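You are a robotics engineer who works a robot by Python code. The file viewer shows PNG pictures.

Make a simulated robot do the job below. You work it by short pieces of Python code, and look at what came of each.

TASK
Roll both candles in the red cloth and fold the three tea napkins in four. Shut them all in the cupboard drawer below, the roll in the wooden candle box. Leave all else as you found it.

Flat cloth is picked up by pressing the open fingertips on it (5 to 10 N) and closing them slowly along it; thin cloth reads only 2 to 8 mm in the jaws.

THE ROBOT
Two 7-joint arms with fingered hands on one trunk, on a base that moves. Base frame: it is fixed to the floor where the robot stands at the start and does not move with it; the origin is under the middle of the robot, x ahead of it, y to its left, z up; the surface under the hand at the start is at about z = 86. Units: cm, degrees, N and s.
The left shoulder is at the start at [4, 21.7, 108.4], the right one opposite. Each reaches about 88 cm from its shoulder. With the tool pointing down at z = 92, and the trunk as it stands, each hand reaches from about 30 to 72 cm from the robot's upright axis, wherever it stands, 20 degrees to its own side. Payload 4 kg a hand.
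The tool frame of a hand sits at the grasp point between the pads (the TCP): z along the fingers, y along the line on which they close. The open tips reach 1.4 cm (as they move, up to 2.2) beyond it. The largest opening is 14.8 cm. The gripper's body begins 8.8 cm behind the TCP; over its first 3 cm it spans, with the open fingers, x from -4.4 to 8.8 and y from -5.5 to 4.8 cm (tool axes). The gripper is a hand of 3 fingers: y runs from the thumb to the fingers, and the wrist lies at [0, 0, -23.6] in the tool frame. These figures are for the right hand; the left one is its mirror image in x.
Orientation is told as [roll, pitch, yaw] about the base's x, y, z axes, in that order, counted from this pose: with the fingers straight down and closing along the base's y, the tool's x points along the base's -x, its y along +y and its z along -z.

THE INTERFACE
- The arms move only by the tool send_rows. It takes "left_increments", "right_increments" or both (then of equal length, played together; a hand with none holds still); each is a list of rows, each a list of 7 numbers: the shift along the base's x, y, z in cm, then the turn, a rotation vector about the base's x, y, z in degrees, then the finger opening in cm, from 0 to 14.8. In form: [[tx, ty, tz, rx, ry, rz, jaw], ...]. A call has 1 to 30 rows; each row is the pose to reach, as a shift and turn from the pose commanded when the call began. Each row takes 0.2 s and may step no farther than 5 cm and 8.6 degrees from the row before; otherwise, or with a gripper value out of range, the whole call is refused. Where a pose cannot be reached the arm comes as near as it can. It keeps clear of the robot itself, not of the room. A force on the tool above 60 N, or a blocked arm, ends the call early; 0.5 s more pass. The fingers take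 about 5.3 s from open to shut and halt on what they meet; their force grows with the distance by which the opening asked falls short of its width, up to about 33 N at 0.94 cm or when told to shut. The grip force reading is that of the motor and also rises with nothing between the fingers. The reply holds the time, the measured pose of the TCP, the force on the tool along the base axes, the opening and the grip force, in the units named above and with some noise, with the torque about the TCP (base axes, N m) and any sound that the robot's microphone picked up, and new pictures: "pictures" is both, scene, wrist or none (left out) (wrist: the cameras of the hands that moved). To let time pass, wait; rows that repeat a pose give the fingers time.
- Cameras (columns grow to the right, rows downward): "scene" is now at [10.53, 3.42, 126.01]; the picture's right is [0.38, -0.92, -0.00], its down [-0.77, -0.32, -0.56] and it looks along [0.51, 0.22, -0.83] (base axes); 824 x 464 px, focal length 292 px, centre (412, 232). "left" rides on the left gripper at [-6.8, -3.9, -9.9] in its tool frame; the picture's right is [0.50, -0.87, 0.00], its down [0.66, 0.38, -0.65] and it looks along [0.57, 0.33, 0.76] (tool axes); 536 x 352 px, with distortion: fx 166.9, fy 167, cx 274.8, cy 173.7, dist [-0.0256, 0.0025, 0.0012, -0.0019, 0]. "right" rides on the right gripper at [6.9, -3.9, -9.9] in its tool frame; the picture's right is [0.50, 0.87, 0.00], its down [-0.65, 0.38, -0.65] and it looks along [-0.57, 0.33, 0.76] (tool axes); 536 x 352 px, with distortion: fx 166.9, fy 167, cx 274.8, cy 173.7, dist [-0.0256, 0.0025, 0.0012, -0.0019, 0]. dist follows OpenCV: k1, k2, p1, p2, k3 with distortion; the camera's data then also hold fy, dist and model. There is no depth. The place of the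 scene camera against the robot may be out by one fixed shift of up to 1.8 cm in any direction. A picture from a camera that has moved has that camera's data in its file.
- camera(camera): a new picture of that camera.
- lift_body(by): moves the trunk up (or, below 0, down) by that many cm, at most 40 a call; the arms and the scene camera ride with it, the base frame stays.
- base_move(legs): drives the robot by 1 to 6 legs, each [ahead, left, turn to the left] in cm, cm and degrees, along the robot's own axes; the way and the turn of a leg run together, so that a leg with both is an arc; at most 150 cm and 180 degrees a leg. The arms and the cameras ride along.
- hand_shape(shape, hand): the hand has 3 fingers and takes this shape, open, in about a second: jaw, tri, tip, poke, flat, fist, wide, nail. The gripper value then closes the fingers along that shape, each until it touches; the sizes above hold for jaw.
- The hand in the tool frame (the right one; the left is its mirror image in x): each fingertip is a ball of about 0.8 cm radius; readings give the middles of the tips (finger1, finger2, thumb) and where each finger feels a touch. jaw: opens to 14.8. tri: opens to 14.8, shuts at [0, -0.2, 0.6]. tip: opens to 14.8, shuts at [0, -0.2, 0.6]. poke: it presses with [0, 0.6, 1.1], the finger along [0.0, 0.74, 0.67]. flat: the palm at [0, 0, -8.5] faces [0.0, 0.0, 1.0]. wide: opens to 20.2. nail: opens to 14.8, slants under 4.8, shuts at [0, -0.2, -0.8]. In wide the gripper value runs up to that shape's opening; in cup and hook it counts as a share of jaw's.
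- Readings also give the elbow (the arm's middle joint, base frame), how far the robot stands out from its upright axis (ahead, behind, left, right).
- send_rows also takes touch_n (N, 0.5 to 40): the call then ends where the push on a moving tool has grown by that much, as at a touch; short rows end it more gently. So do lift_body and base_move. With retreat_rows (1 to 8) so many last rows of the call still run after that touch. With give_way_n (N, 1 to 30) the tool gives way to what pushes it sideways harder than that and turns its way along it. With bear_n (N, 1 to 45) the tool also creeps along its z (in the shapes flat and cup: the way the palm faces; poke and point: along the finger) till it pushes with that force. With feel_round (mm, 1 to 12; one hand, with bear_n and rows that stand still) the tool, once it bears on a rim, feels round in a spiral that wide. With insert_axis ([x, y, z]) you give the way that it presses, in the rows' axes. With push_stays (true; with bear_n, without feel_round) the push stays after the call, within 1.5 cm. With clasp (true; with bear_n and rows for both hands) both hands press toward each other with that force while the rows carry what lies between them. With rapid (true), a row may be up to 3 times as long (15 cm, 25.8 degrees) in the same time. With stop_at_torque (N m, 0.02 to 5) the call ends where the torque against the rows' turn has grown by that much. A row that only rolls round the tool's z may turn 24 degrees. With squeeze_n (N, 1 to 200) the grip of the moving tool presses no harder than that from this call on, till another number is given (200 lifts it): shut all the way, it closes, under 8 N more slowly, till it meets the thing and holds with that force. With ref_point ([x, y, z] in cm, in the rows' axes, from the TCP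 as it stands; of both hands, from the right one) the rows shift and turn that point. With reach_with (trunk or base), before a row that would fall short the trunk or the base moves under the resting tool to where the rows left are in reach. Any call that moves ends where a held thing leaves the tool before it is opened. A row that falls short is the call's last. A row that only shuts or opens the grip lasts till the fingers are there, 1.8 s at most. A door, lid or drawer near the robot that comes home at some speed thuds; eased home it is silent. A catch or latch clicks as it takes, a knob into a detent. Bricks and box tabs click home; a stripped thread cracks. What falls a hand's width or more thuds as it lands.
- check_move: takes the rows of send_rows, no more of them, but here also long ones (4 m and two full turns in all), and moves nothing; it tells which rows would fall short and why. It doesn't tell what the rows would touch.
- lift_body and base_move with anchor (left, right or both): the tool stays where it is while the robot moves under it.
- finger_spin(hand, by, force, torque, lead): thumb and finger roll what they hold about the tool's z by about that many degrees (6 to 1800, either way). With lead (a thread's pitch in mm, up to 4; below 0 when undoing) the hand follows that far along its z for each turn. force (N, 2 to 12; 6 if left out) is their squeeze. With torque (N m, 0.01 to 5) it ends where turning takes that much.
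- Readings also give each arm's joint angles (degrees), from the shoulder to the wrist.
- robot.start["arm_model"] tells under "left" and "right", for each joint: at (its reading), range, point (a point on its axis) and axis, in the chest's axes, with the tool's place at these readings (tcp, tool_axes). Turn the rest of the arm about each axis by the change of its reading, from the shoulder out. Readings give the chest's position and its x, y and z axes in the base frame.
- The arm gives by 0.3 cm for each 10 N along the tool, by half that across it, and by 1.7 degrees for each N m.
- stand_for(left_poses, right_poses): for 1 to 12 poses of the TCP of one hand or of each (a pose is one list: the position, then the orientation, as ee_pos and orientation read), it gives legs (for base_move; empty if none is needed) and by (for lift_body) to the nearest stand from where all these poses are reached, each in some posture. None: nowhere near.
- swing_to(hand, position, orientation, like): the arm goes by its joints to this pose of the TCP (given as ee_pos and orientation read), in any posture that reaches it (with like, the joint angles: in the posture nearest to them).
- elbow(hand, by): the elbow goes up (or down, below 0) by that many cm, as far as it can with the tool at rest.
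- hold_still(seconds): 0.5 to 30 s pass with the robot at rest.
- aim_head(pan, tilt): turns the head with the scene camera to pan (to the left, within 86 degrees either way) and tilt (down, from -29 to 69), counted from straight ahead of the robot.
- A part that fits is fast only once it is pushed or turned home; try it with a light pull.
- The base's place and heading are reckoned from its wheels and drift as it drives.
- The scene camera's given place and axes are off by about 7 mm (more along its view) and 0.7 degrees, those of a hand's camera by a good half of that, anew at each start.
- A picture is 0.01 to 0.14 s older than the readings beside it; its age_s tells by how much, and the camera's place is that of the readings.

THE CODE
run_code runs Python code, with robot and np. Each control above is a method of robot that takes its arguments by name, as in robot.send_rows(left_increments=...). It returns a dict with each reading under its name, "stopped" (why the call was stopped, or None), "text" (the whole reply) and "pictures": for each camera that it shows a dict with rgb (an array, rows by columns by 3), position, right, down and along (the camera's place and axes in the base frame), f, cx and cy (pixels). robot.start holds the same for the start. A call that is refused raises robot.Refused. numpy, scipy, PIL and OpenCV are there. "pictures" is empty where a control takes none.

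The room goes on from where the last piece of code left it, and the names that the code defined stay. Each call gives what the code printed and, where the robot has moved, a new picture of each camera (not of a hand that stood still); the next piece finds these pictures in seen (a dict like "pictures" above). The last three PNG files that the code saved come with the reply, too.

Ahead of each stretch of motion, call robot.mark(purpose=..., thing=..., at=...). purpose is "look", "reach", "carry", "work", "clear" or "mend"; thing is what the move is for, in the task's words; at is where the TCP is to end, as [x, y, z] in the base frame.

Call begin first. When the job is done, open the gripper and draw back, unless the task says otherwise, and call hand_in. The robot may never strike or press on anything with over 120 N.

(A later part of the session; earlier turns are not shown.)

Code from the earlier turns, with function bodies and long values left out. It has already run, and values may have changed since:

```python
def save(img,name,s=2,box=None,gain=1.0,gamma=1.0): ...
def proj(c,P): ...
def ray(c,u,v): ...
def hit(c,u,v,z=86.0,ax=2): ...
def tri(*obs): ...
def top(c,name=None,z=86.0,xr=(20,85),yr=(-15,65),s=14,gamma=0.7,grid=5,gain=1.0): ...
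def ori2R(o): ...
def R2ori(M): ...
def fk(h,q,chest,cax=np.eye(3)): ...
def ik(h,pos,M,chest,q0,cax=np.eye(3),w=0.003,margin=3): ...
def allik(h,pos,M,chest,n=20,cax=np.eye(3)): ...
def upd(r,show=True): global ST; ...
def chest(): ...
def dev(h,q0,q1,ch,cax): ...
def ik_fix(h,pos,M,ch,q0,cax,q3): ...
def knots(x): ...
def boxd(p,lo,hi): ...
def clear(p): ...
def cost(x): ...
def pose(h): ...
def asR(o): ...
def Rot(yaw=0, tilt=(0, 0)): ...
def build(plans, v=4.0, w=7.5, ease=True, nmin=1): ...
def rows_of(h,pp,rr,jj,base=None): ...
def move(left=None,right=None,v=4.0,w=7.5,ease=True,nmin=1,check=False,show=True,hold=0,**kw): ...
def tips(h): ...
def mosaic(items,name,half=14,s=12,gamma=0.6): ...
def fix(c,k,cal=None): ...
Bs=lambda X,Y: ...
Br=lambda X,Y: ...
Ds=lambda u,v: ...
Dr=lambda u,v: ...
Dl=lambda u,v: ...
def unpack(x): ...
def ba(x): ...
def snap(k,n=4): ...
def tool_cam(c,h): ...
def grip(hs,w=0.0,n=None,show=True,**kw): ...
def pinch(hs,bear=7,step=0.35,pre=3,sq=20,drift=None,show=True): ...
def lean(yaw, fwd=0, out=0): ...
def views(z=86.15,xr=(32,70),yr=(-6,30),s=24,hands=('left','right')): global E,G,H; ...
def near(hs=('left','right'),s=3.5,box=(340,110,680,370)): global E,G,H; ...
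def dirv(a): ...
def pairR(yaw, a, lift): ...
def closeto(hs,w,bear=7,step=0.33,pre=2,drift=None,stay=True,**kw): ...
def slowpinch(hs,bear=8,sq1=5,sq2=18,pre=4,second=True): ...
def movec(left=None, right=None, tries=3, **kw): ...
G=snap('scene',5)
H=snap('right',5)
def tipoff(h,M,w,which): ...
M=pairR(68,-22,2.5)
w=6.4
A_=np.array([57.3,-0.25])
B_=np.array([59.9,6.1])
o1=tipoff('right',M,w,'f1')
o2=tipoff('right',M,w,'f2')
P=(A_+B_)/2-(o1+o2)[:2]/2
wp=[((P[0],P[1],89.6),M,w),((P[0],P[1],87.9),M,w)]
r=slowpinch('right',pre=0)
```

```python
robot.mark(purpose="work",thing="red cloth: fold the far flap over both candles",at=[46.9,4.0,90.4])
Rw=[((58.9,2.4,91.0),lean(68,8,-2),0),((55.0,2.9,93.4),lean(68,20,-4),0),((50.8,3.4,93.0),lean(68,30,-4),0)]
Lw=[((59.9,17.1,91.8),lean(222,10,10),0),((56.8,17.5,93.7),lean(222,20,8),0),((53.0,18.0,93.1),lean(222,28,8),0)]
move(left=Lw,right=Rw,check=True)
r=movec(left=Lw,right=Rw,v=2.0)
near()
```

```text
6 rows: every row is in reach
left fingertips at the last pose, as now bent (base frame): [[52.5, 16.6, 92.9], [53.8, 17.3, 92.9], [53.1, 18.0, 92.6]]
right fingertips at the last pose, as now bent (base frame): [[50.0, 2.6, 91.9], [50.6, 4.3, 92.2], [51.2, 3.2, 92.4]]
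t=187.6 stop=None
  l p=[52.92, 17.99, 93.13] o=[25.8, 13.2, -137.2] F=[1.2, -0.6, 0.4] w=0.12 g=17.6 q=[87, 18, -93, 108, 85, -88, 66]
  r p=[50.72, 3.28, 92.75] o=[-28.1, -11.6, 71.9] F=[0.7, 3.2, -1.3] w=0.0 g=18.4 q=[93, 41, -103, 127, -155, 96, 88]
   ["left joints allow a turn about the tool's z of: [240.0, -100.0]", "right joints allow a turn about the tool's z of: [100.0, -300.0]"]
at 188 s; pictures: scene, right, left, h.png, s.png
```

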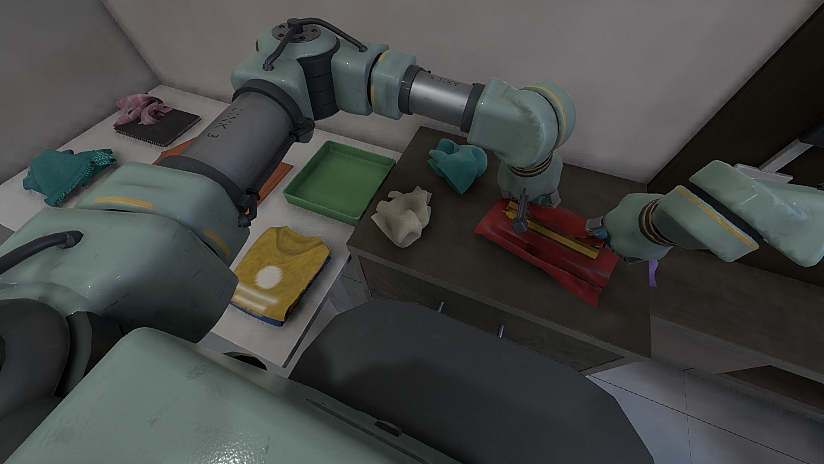

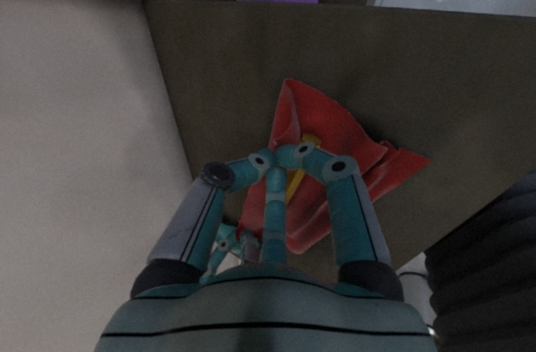

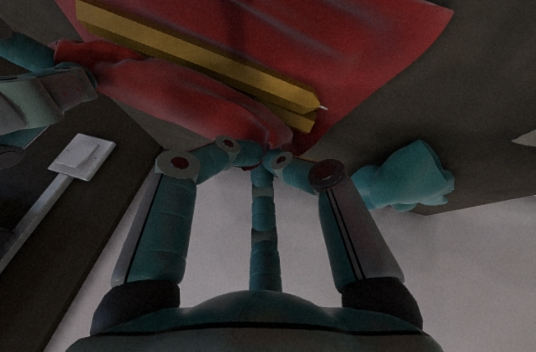

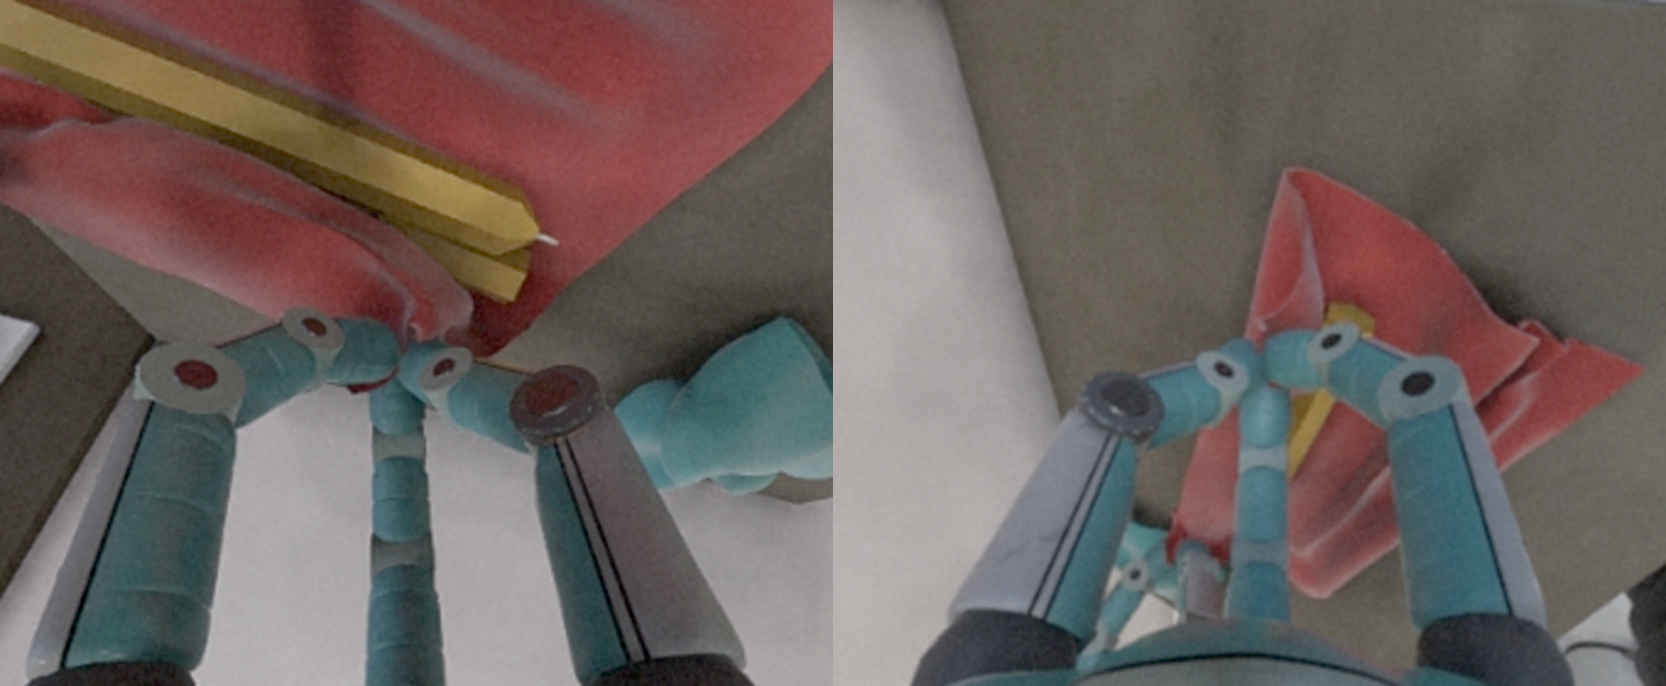

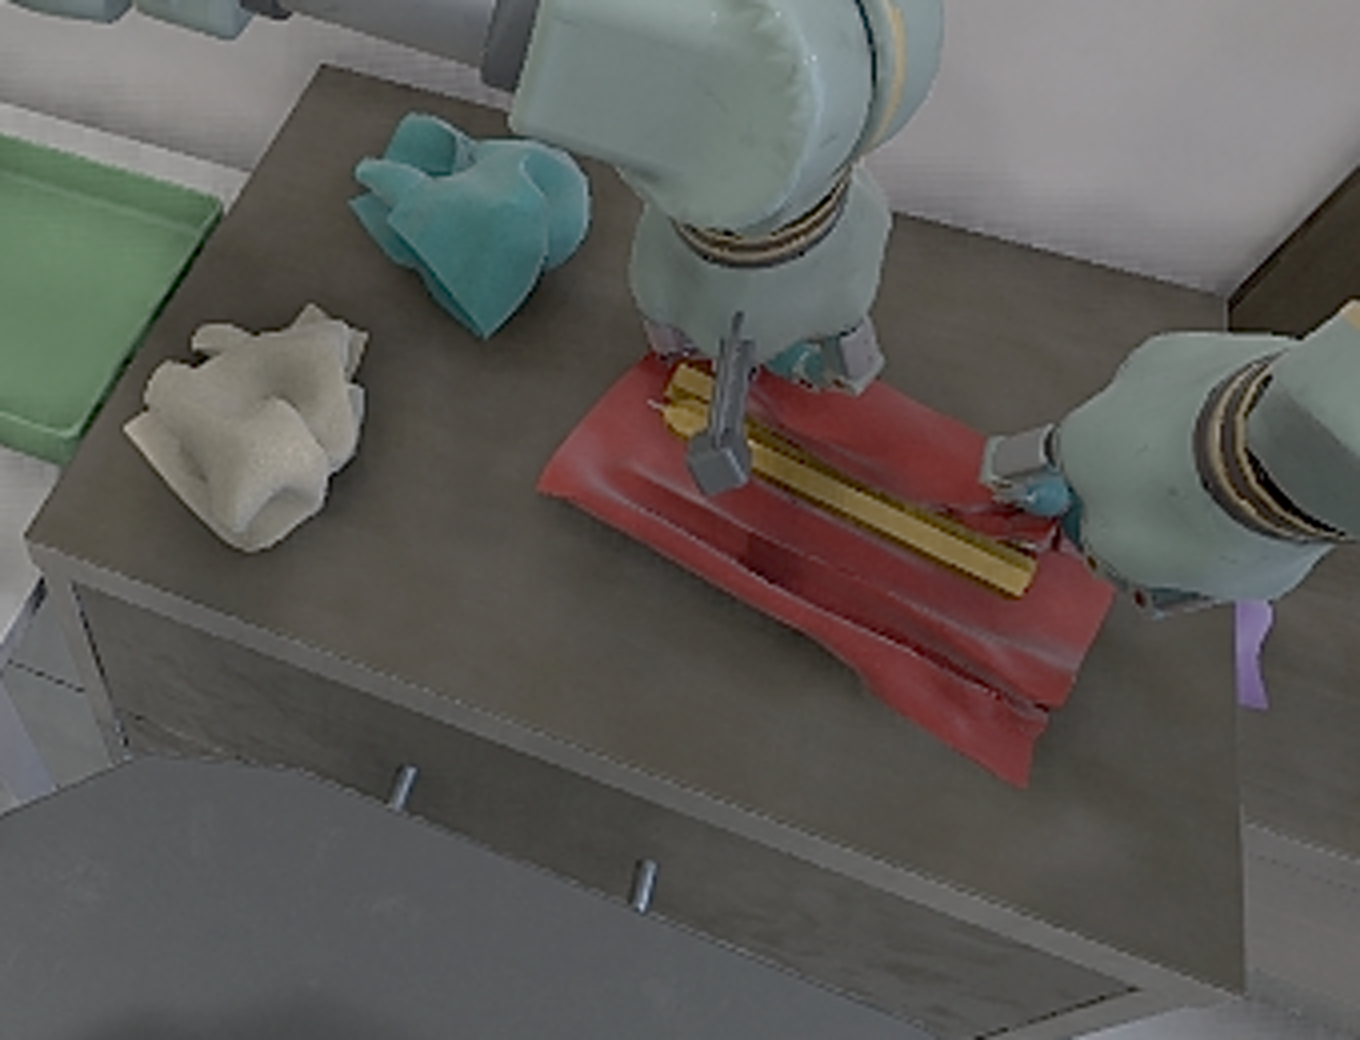

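```python
Rw=[((48.0,3.7,92.2),lean(68,33,-4),0),((46.0,4.0,90.2),lean(68,35,-4),0)]
Lw=[((50.2,18.4,92.3),lean(222,31,8),0),((48.0,18.8,90.4),lean(222,33,8),0)]
move(left=Lw,right=Rw,check=True)
r=movec(left=Lw,right=Rw,v=1.8)
near()
save(H,'r.png',5,box=(170,30,470,280),gamma=0.55)
```

```text
3 rows: every row is in reach
left fingertips at the last pose, as now bent (base frame): [[47.6, 17.4, 90.1], [48.9, 18.2, 90.3], [48.2, 18.8, 89.8]]
right fingertips at the last pose, as now bent (base frame): [[45.4, 3.3, 89.3], [45.8, 5.0, 89.5], [46.5, 3.9, 89.9]]
t=191.0 stop=None
  l p=[48.09, 18.84, 90.35] o=[29.9, 16.9, -135.8] F=[0.2, -0.3, 1.1] w=0.12 g=17.7 q=[84, 20, -98, 121, 74, -95, 81]
  r p=[46.03, 4.06, 90.28] o=[-32.7, -12.9, 73.0] F=[1.1, 3.6, -1.2] w=0.0 g=17.9 q=[117, 19, -146, 138, -164, 73, 141]
   ["left joints allow a turn about the tool's z of: [280.0, -100.0]", "right joints allow a turn about the tool's z of: [40.0, -310.0]"]
at 191 s; pictures: scene, right, left, h.png, s.png, r.png
```

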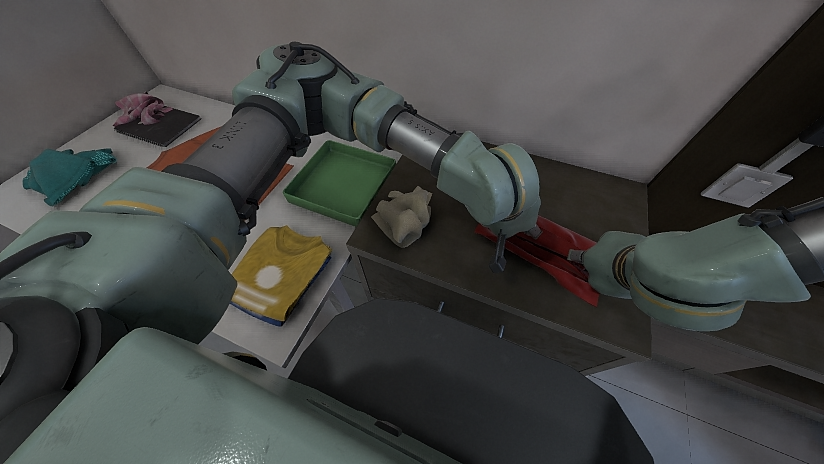

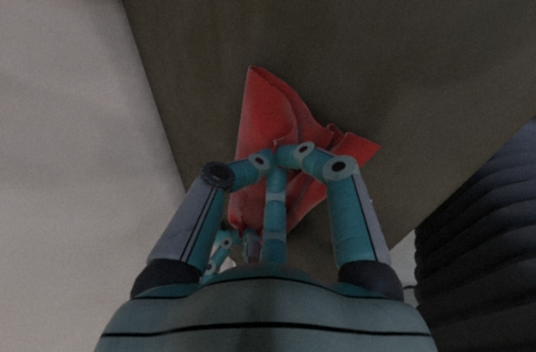

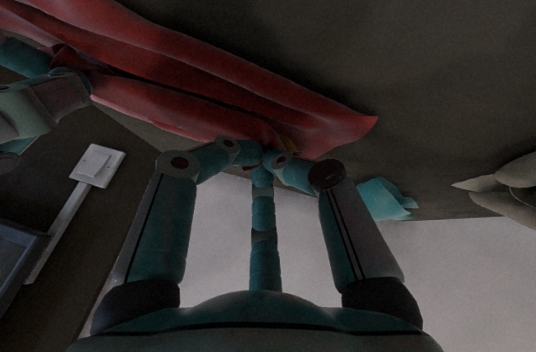

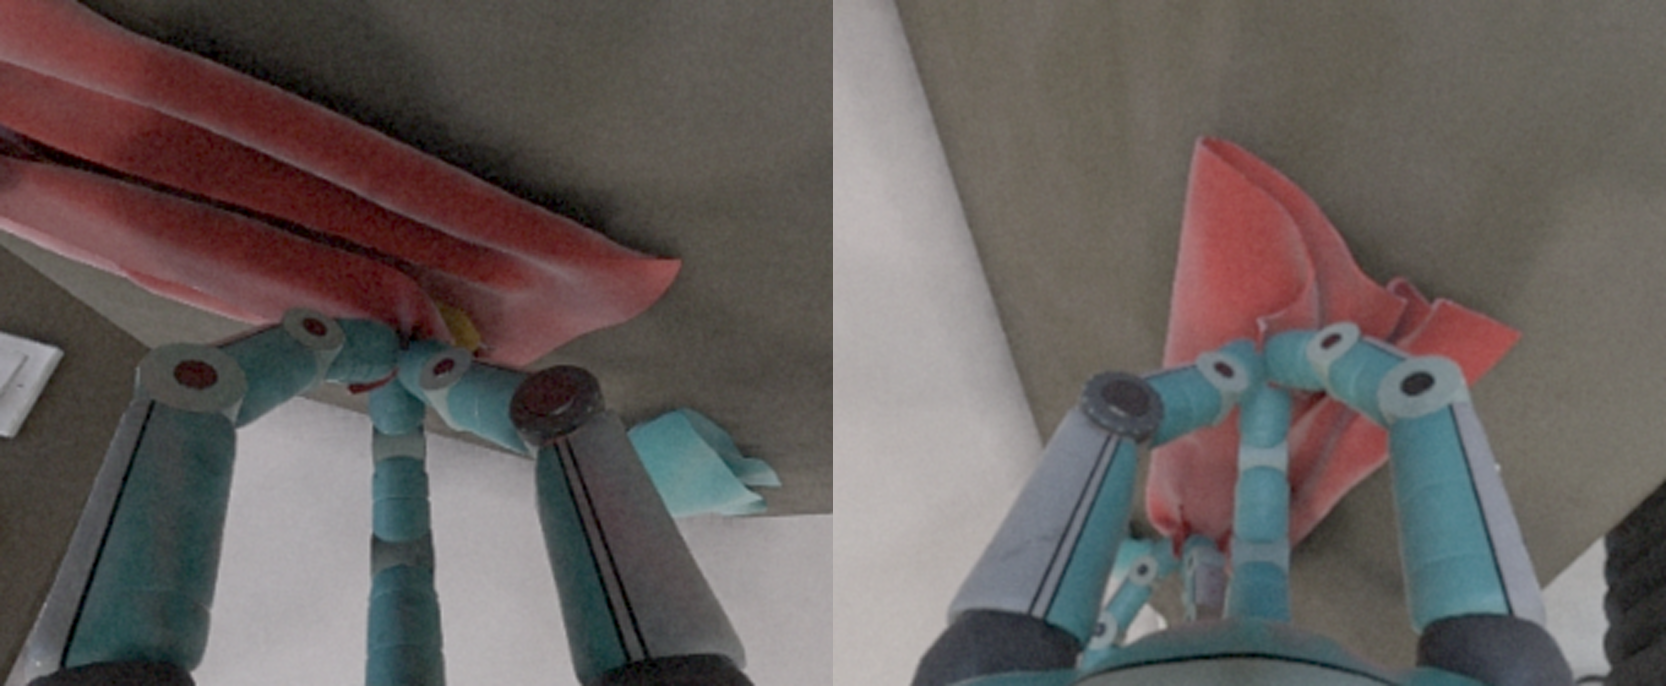

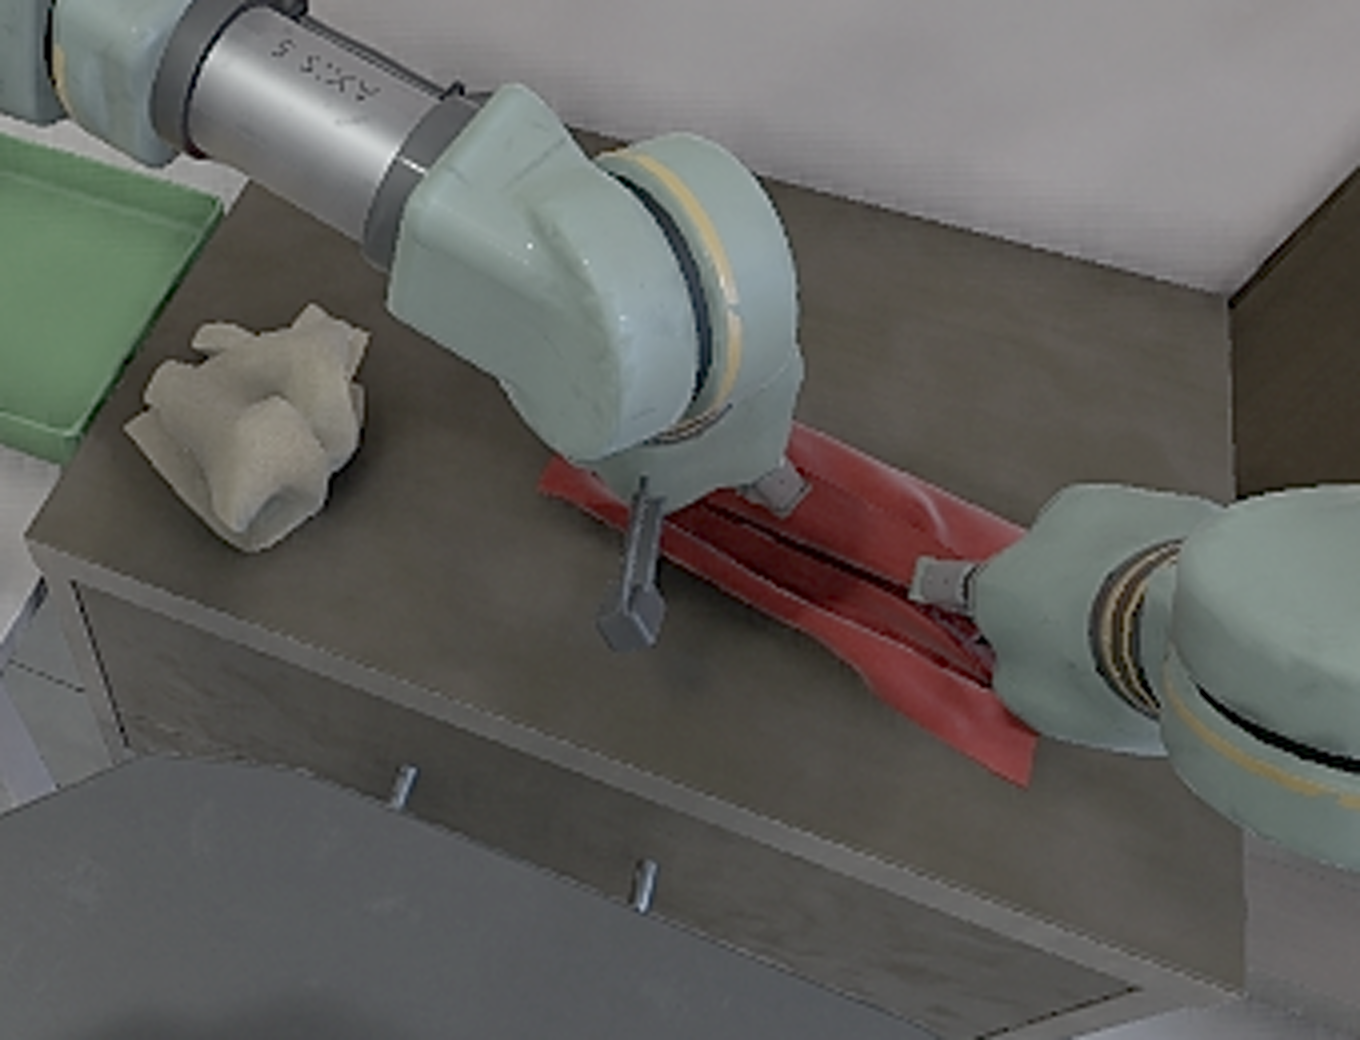

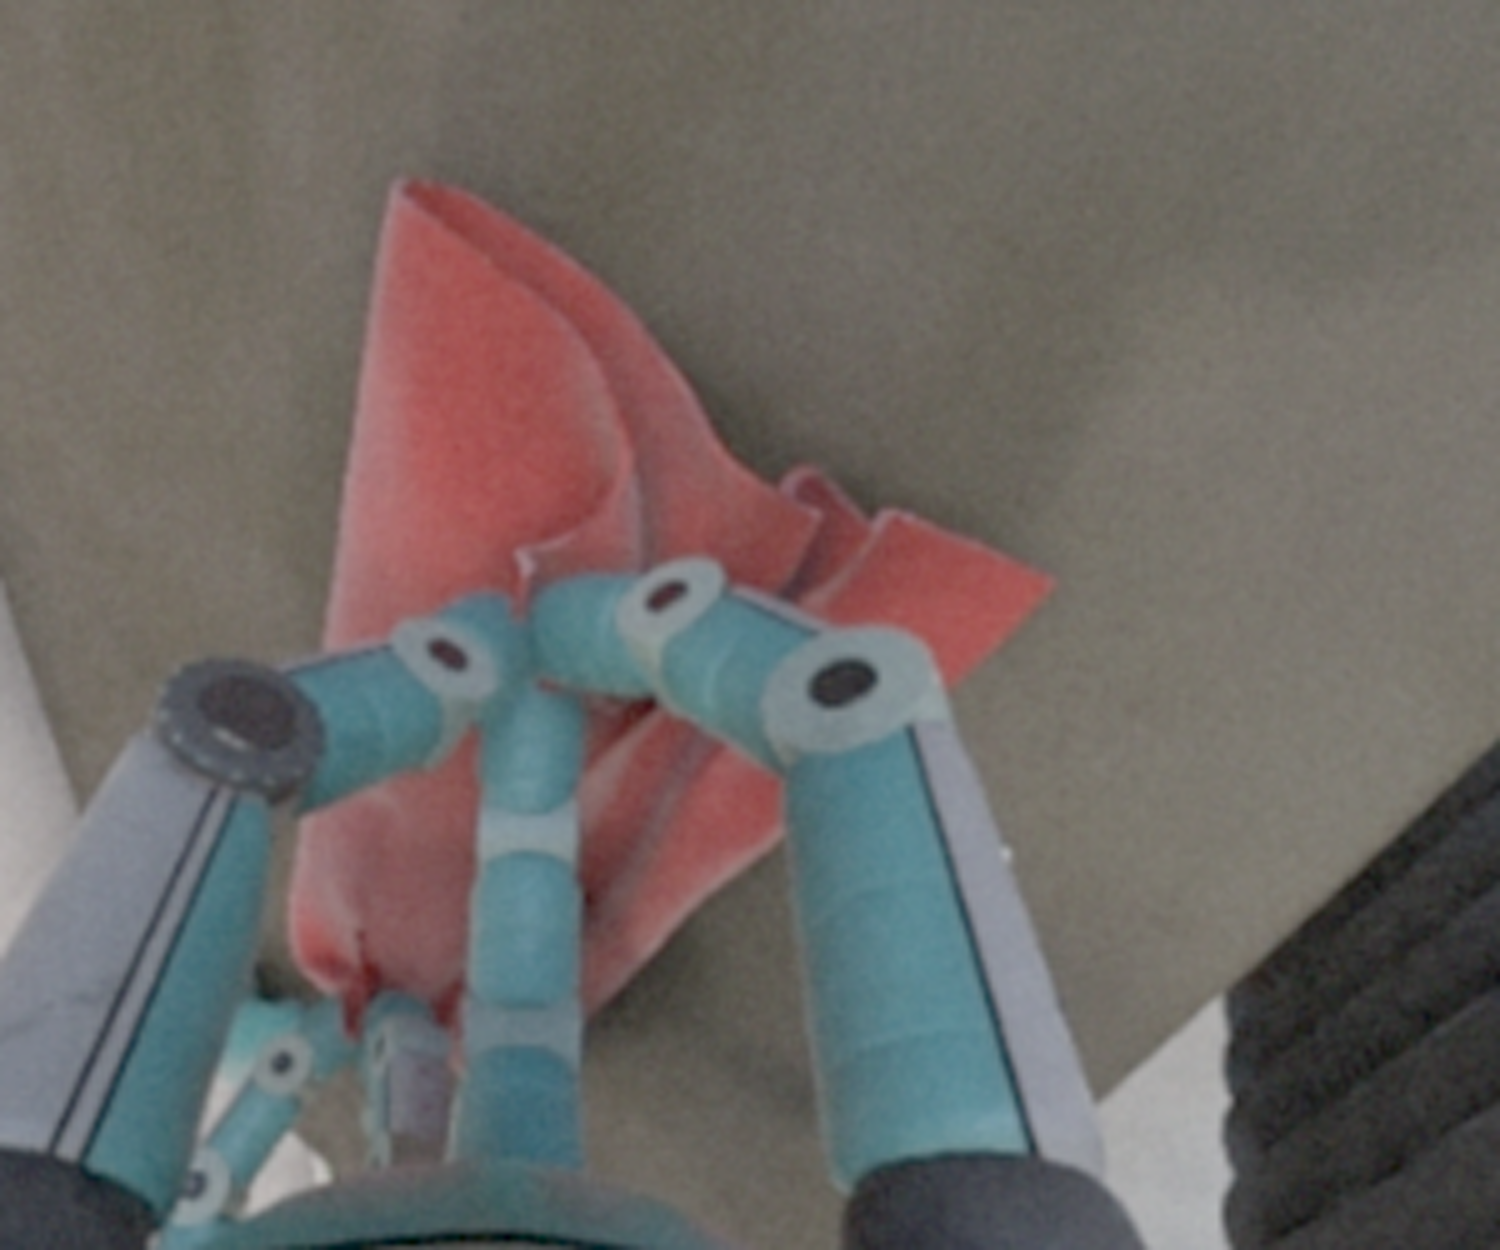

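```python
print('far fold right end',hit(H,400/5+170,182/5+30,87.0))
print('far fold left',hit(H,292/5+170,915/5+30,88.3))
for u,v in ((795,422),(900,468),(1020,527)): print('far outline',hit(G,u/4+340,v/4+110,88.2))
for u,v in ((720,505),(800,545),(905,590)): print('belly',hit(G,u/4+340,v/4+110,87.8))
for u,v in ((830,460),(900,490),(945,535)): print('edge?',hit(G,u/4+340,v/4+110,89))
G=snap('scene',8); save(G,'s.png',9,box=(470,200,620,320),gamma=0.5)
E=snap('left',6); save(E,'e.png',4,box=(0,0,400,220),gamma=0.5)
H=snap('right',6); save(H,'r.png',10,box=(210,150,340,280),gamma=0.5)
```

```text
far fold right end [51.61 -1.68 87.  ]
far fold left [53.67 19.62 88.3 ]
far outline [52.94 14.67 88.2 ]
far outline [52.42  9.47 88.2 ]
far outline [51.49  3.81 88.2 ]
belly [46.76 16.65 87.8 ]
belly [46.23 12.7  87.8 ]
belly [45.97  7.86 87.8 ]
edge? [50.7  12.75 89.  ]
edge? [50.43  9.43 89.  ]
edge? [48.82  7.11 89.  ]
at 191 s; pictures: s.png, e.png, r.png
```

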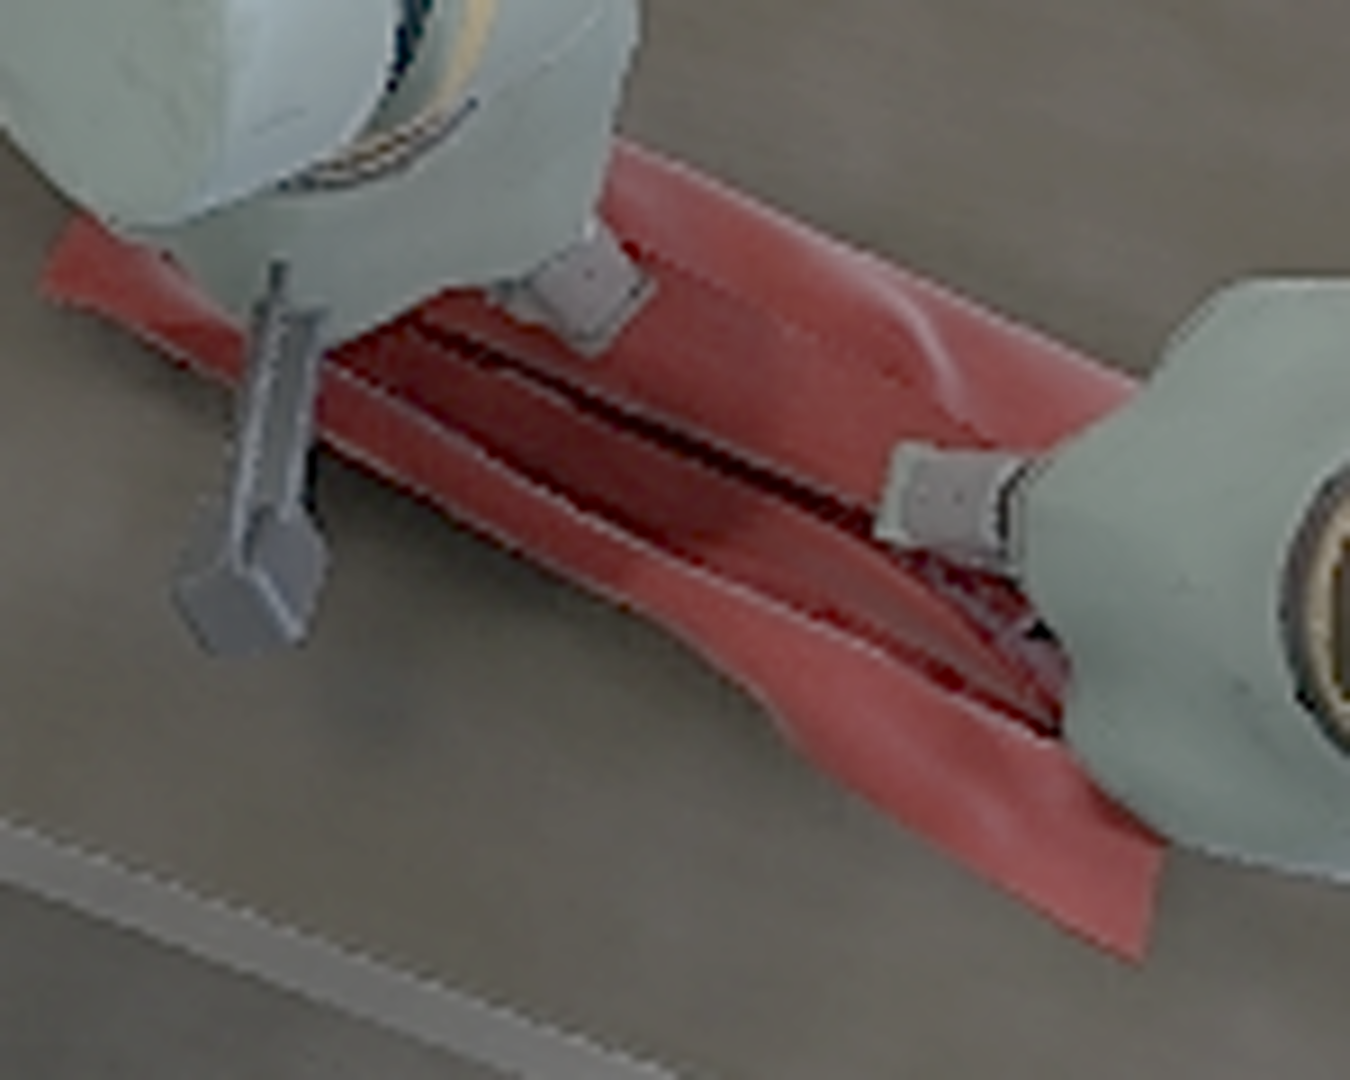

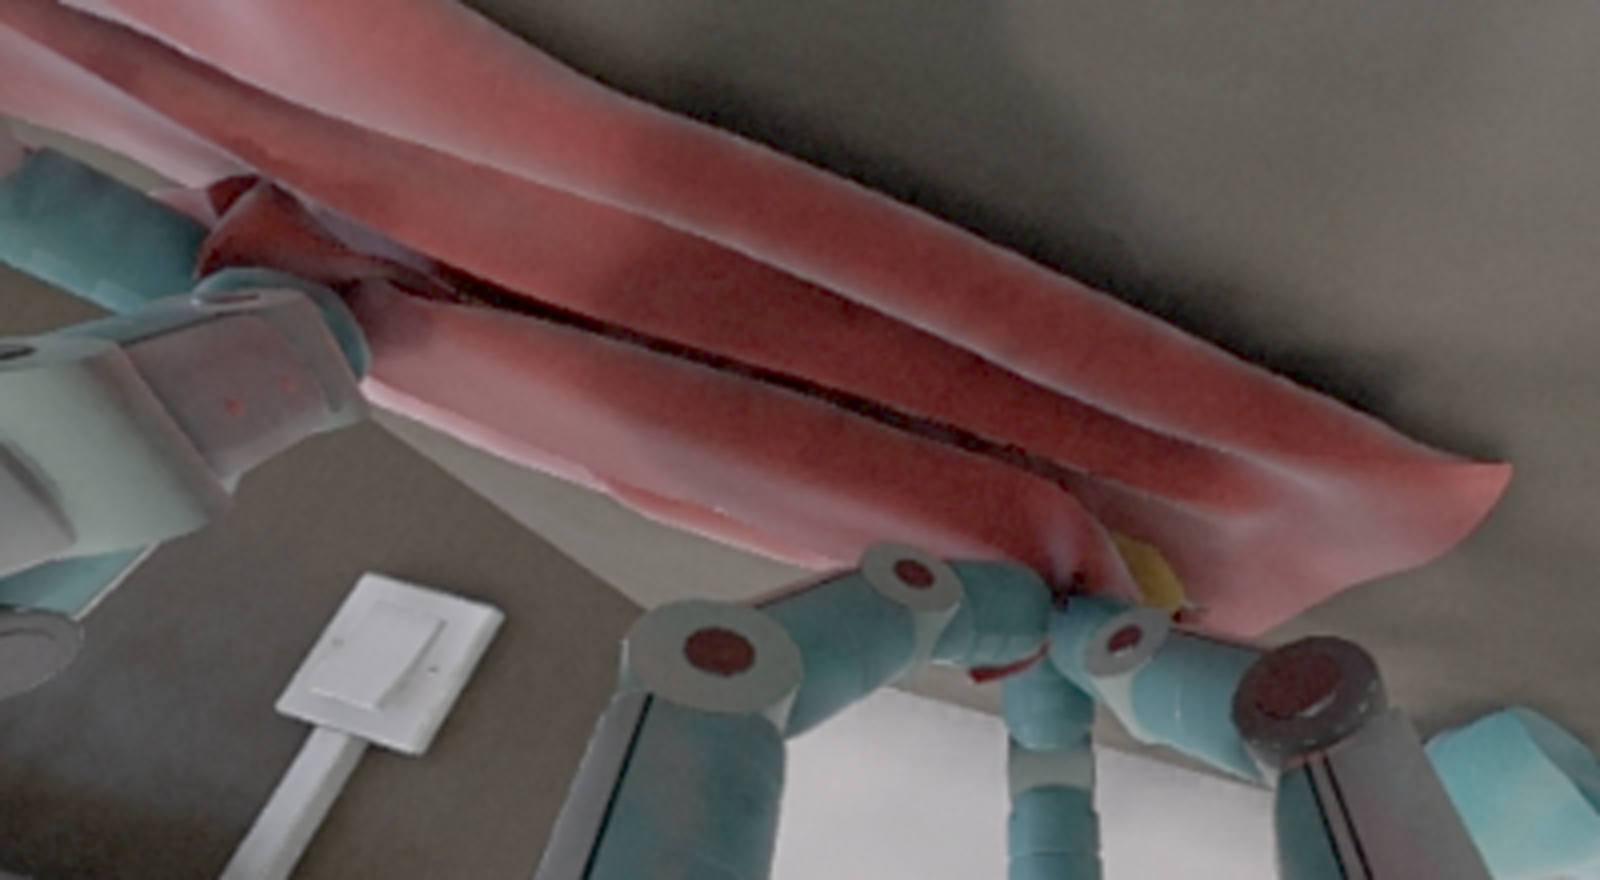

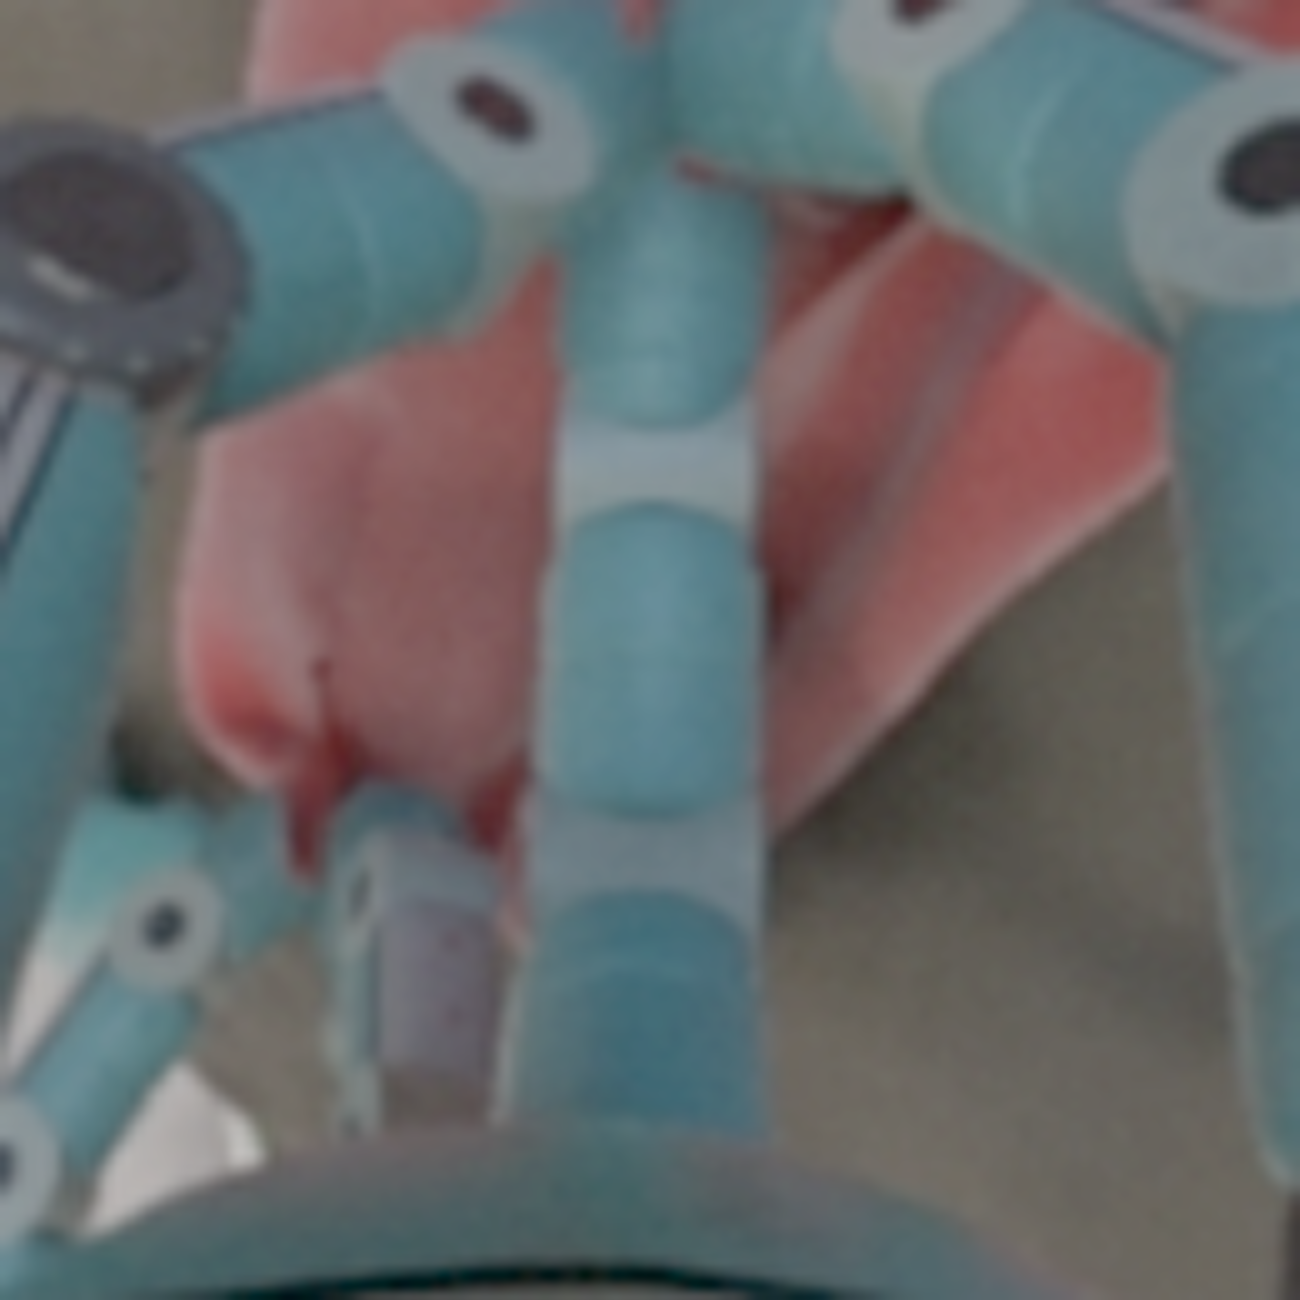

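```python
Rw=[((45.8,2.6,89.7),lean(62,35,-4),0)]
Lw=[((47.8,19.8,89.8),lean(228,33,8),0)]
move(left=Lw,right=Rw,check=True)
r=movec(left=Lw,right=Rw,v=0.6,touch_n=4)
near()
G=snap('scene',8); save(G,'s.png',9,box=(470,200,620,320),gamma=0.5)
```

```text
3 rows: right hand would fall short: row 2, 3 (row 2: joint 3, 5 at its end (1 is at the shoulder); short by 1.0 cm and 3.0 degrees; another posture of the arm reaches the last pose; with reach_with the robot looks for a place from which the rows are in reach)
left fingertips at the last pose, as now bent (base frame): [[47.5, 18.3, 89.7], [48.6, 19.2, 89.7], [47.9, 19.8, 89.3]]
right fingertips at the last pose, as now bent (base frame): [[45.1, 2.0, 88.7], [45.7, 3.5, 89.0], [46.3, 2.4, 89.3]]
t=192.3 stop=None
  l p=[47.94, 19.09, 90.2] o=[30.7, 15.9, -133.7] F=[0.5, -2.8, 1.1] w=0.12 g=17.7 q=[83, 21, -98, 122, 73, -95, 84]
  r p=[46.02, 3.95, 90.27] o=[-32.6, -13.0, 72.6] F=[1.5, 5.5, -1.2] w=0.0 g=18.3 q=[117, 19, -146, 138, -164, 73, 141]
   ['right hand out of reach, approached as far as the arm can: row 2 (row 2: joint 3, 5 at its end (1 is at the shoulder); short by 0.5 cm and 2.0 degrees)', "left joints allow a turn about the tool's z of: [290.0, -90.0]", "right joints allow a turn about the tool's z of: [50.0, -310.0]"]
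at 193 s; pictures: scene, h.png, s.png
```

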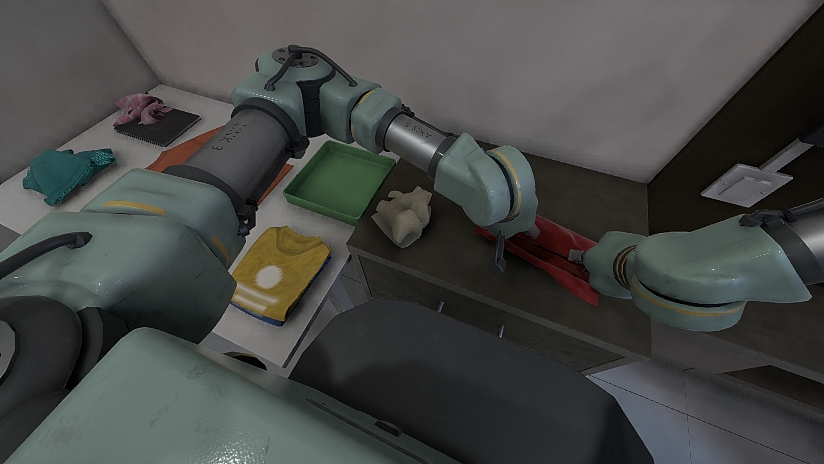

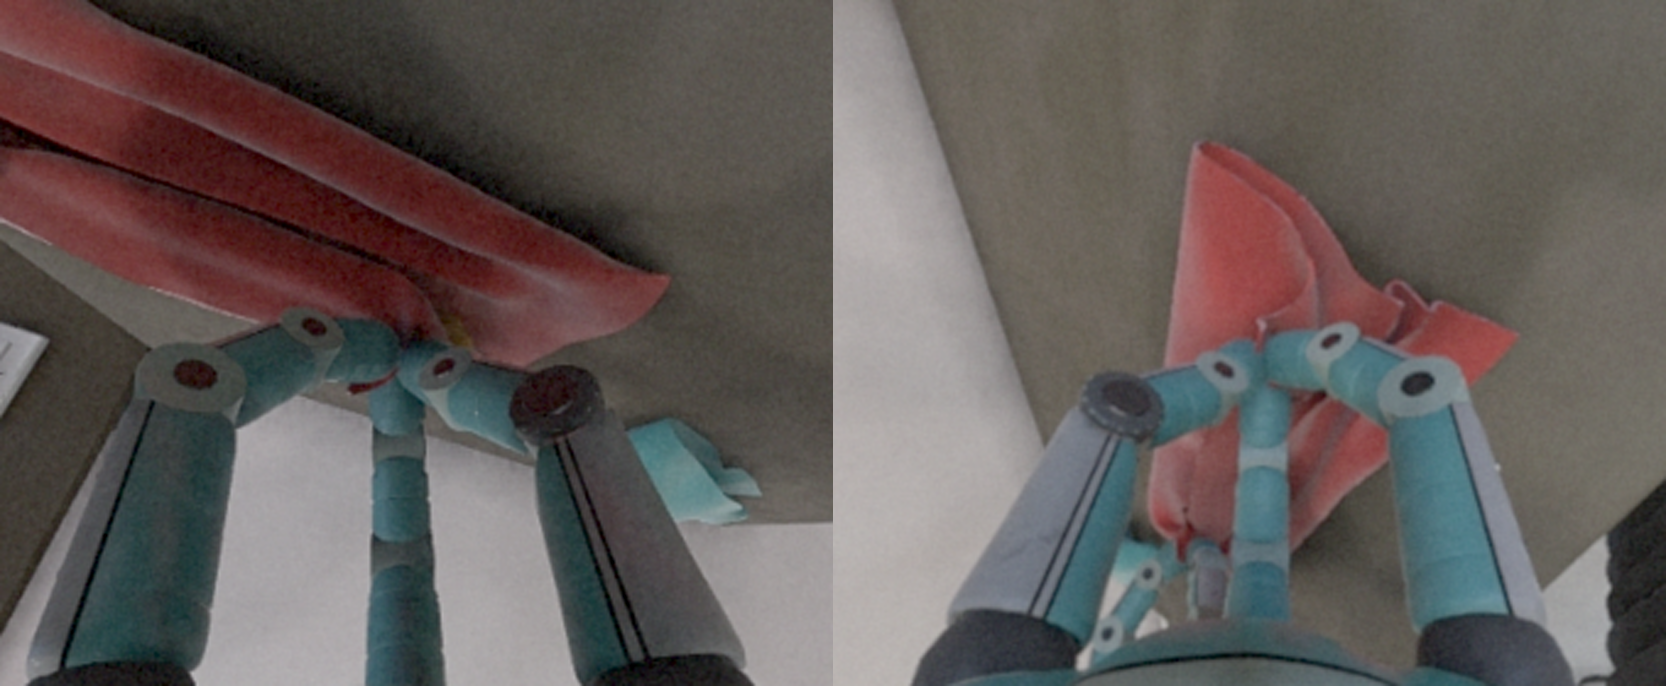

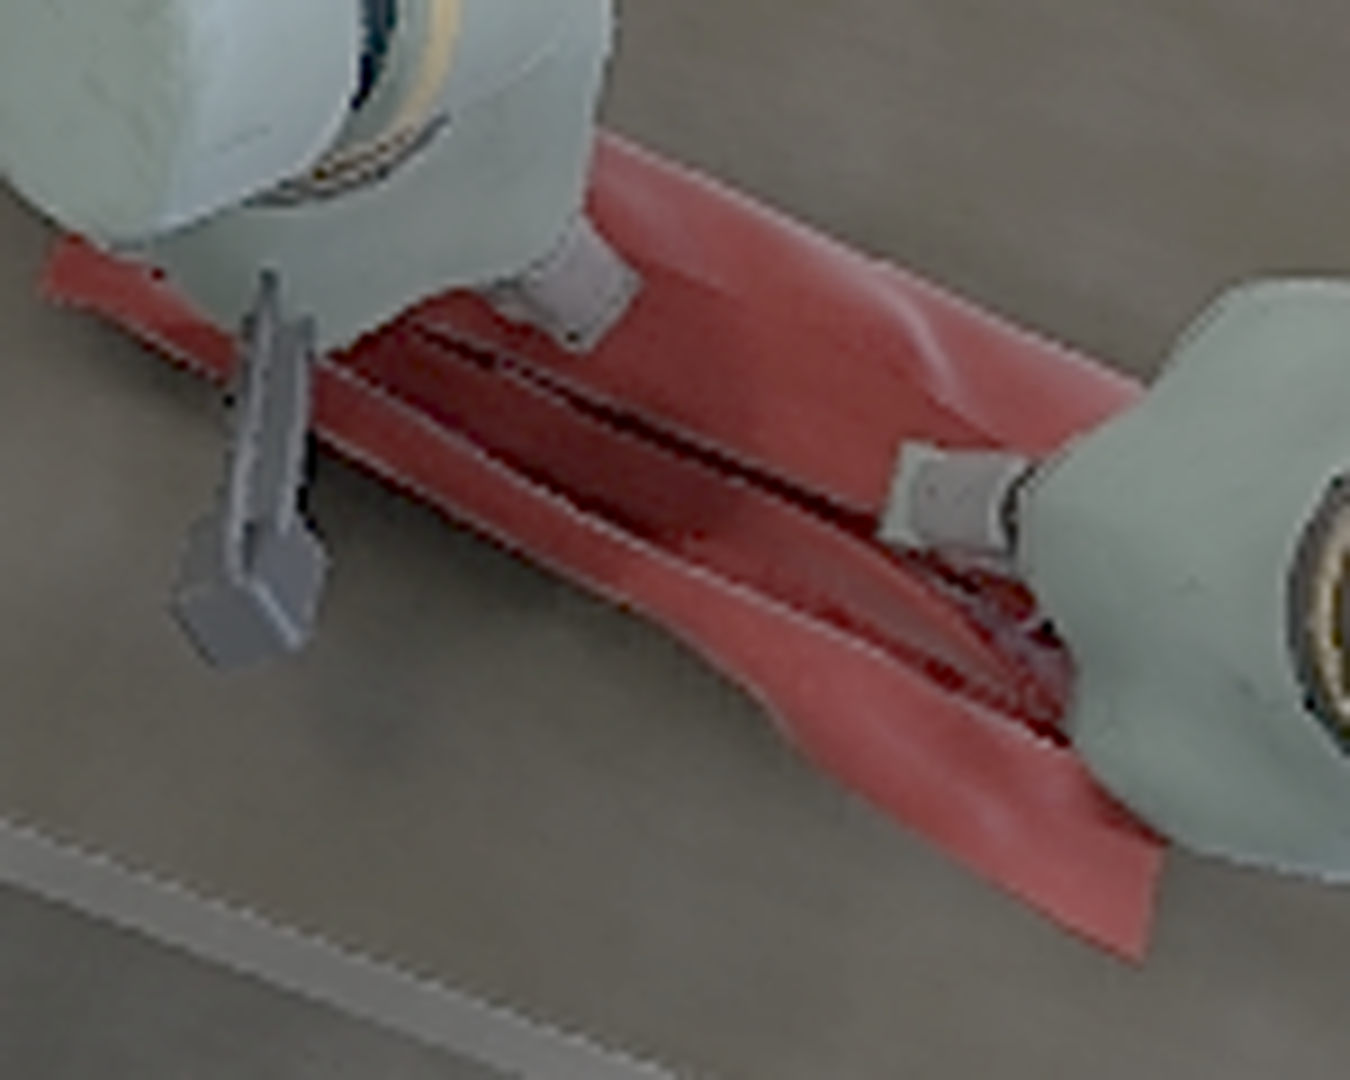

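```python
Rw=[((46.0,4.2,89.2),lean(70,26,-4),0)]
Lw=[((48.0,18.8,89.2),lean(226,28,8),0)]
rc=move(left=Lw,right=Rw,check=True)
if 'every row' in rc['text']:
    r=movec(left=Lw,right=Rw,v=1.0)
    robot.mark(purpose="clear",thing="red cloth: let go of the far flap",at=[44,2,94])
    r=move(left=[((47.3,18.9,89.3),None,2.6)],right=[((45.3,4.1,89.3),None,2.6)],nmin=4,hold=1)
    r=move(left=[((46.6,19.6,91.5),lean(226,22,6),4.0),((45.5,22.5,94.5),lean(230,8,3),5.5)],right=[((44.7,3.6,91.5),lean(72,20,-3),4.0),((43.0,2.0,94.5),lean(80,5,0),5.5)],v=2.5)
near()
top(G,'t.png',z=86.3,xr=(32,62),yr=(-8,32),s=30)
```

```text
3 rows: every row is in reach
left fingertips at the last pose, as now bent (base frame): [[47.7, 17.4, 89.0], [48.8, 18.3, 89.0], [48.1, 18.9, 88.6]]
right fingertips at the last pose, as now bent (base frame): [[45.3, 3.5, 88.4], [45.7, 5.1, 88.6], [46.5, 4.1, 88.8]]
t=193.8 stop=None
  l p=[48.06, 18.89, 89.17] o=[26.6, 11.6, -133.1] F=[0.2, -1.3, 1.0] w=0.12 g=18.1 q=[83, 20, -97, 118, 78, -92, 81]
  r p=[45.98, 4.15, 89.18] o=[-24.4, -10.3, 72.8] F=[0.5, 2.6, -0.8] w=0.0 g=18.2 q=[115, 25, -140, 133, -149, 65, 127]
   ["left joints allow a turn about the tool's z of: [280.0, -90.0]", "right joints allow a turn about the tool's z of: [90.0, -300.0]"]
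t=196.9 stop=None
  l p=[47.27, 18.84, 89.27] o=[26.6, 11.6, -133.2] F=[0.5, -0.5, 1.6] w=2.52 g=0.1 q=[83, 20, -97, 119, 78, -93, 82]
  r p=[45.32, 4.11, 89.33] o=[-24.3, -10.2, 72.8] F=[1.2, 2.3, -0.5] w=2.47 g=0.0 q=[110, 30, -132, 134, -150, 74, 118]
   ["left joints allow a turn about the tool's z of: [280.0, -90.0]", "right joints allow a turn about the tool's z of: [90.0, -300.0]"]
t=198.8 stop=None
  l p=[45.51, 22.54, 94.52] o=[8.1, 2.2, -130.1] F=[-0.1, -0.8, 1.3] w=5.3 g=0.0 q=[96, 21, -96, 110, 114, -95, 74]
  r p=[43.02, 1.98, 94.51] o=[-4.8, -0.6, 80.4] F=[0.6, 0.9, -0.7] w=5.3 g=0.0 q=[119, 34, -128, 124, -105, 71, 75]
   ["left joints allow a turn about the tool's z of: [280.0, -130.0]", "right joints allow a turn about the tool's z of: [100.0, -250.0]"]
at 199 s; pictures: scene, right, left, h.png, s.png, t.png
```

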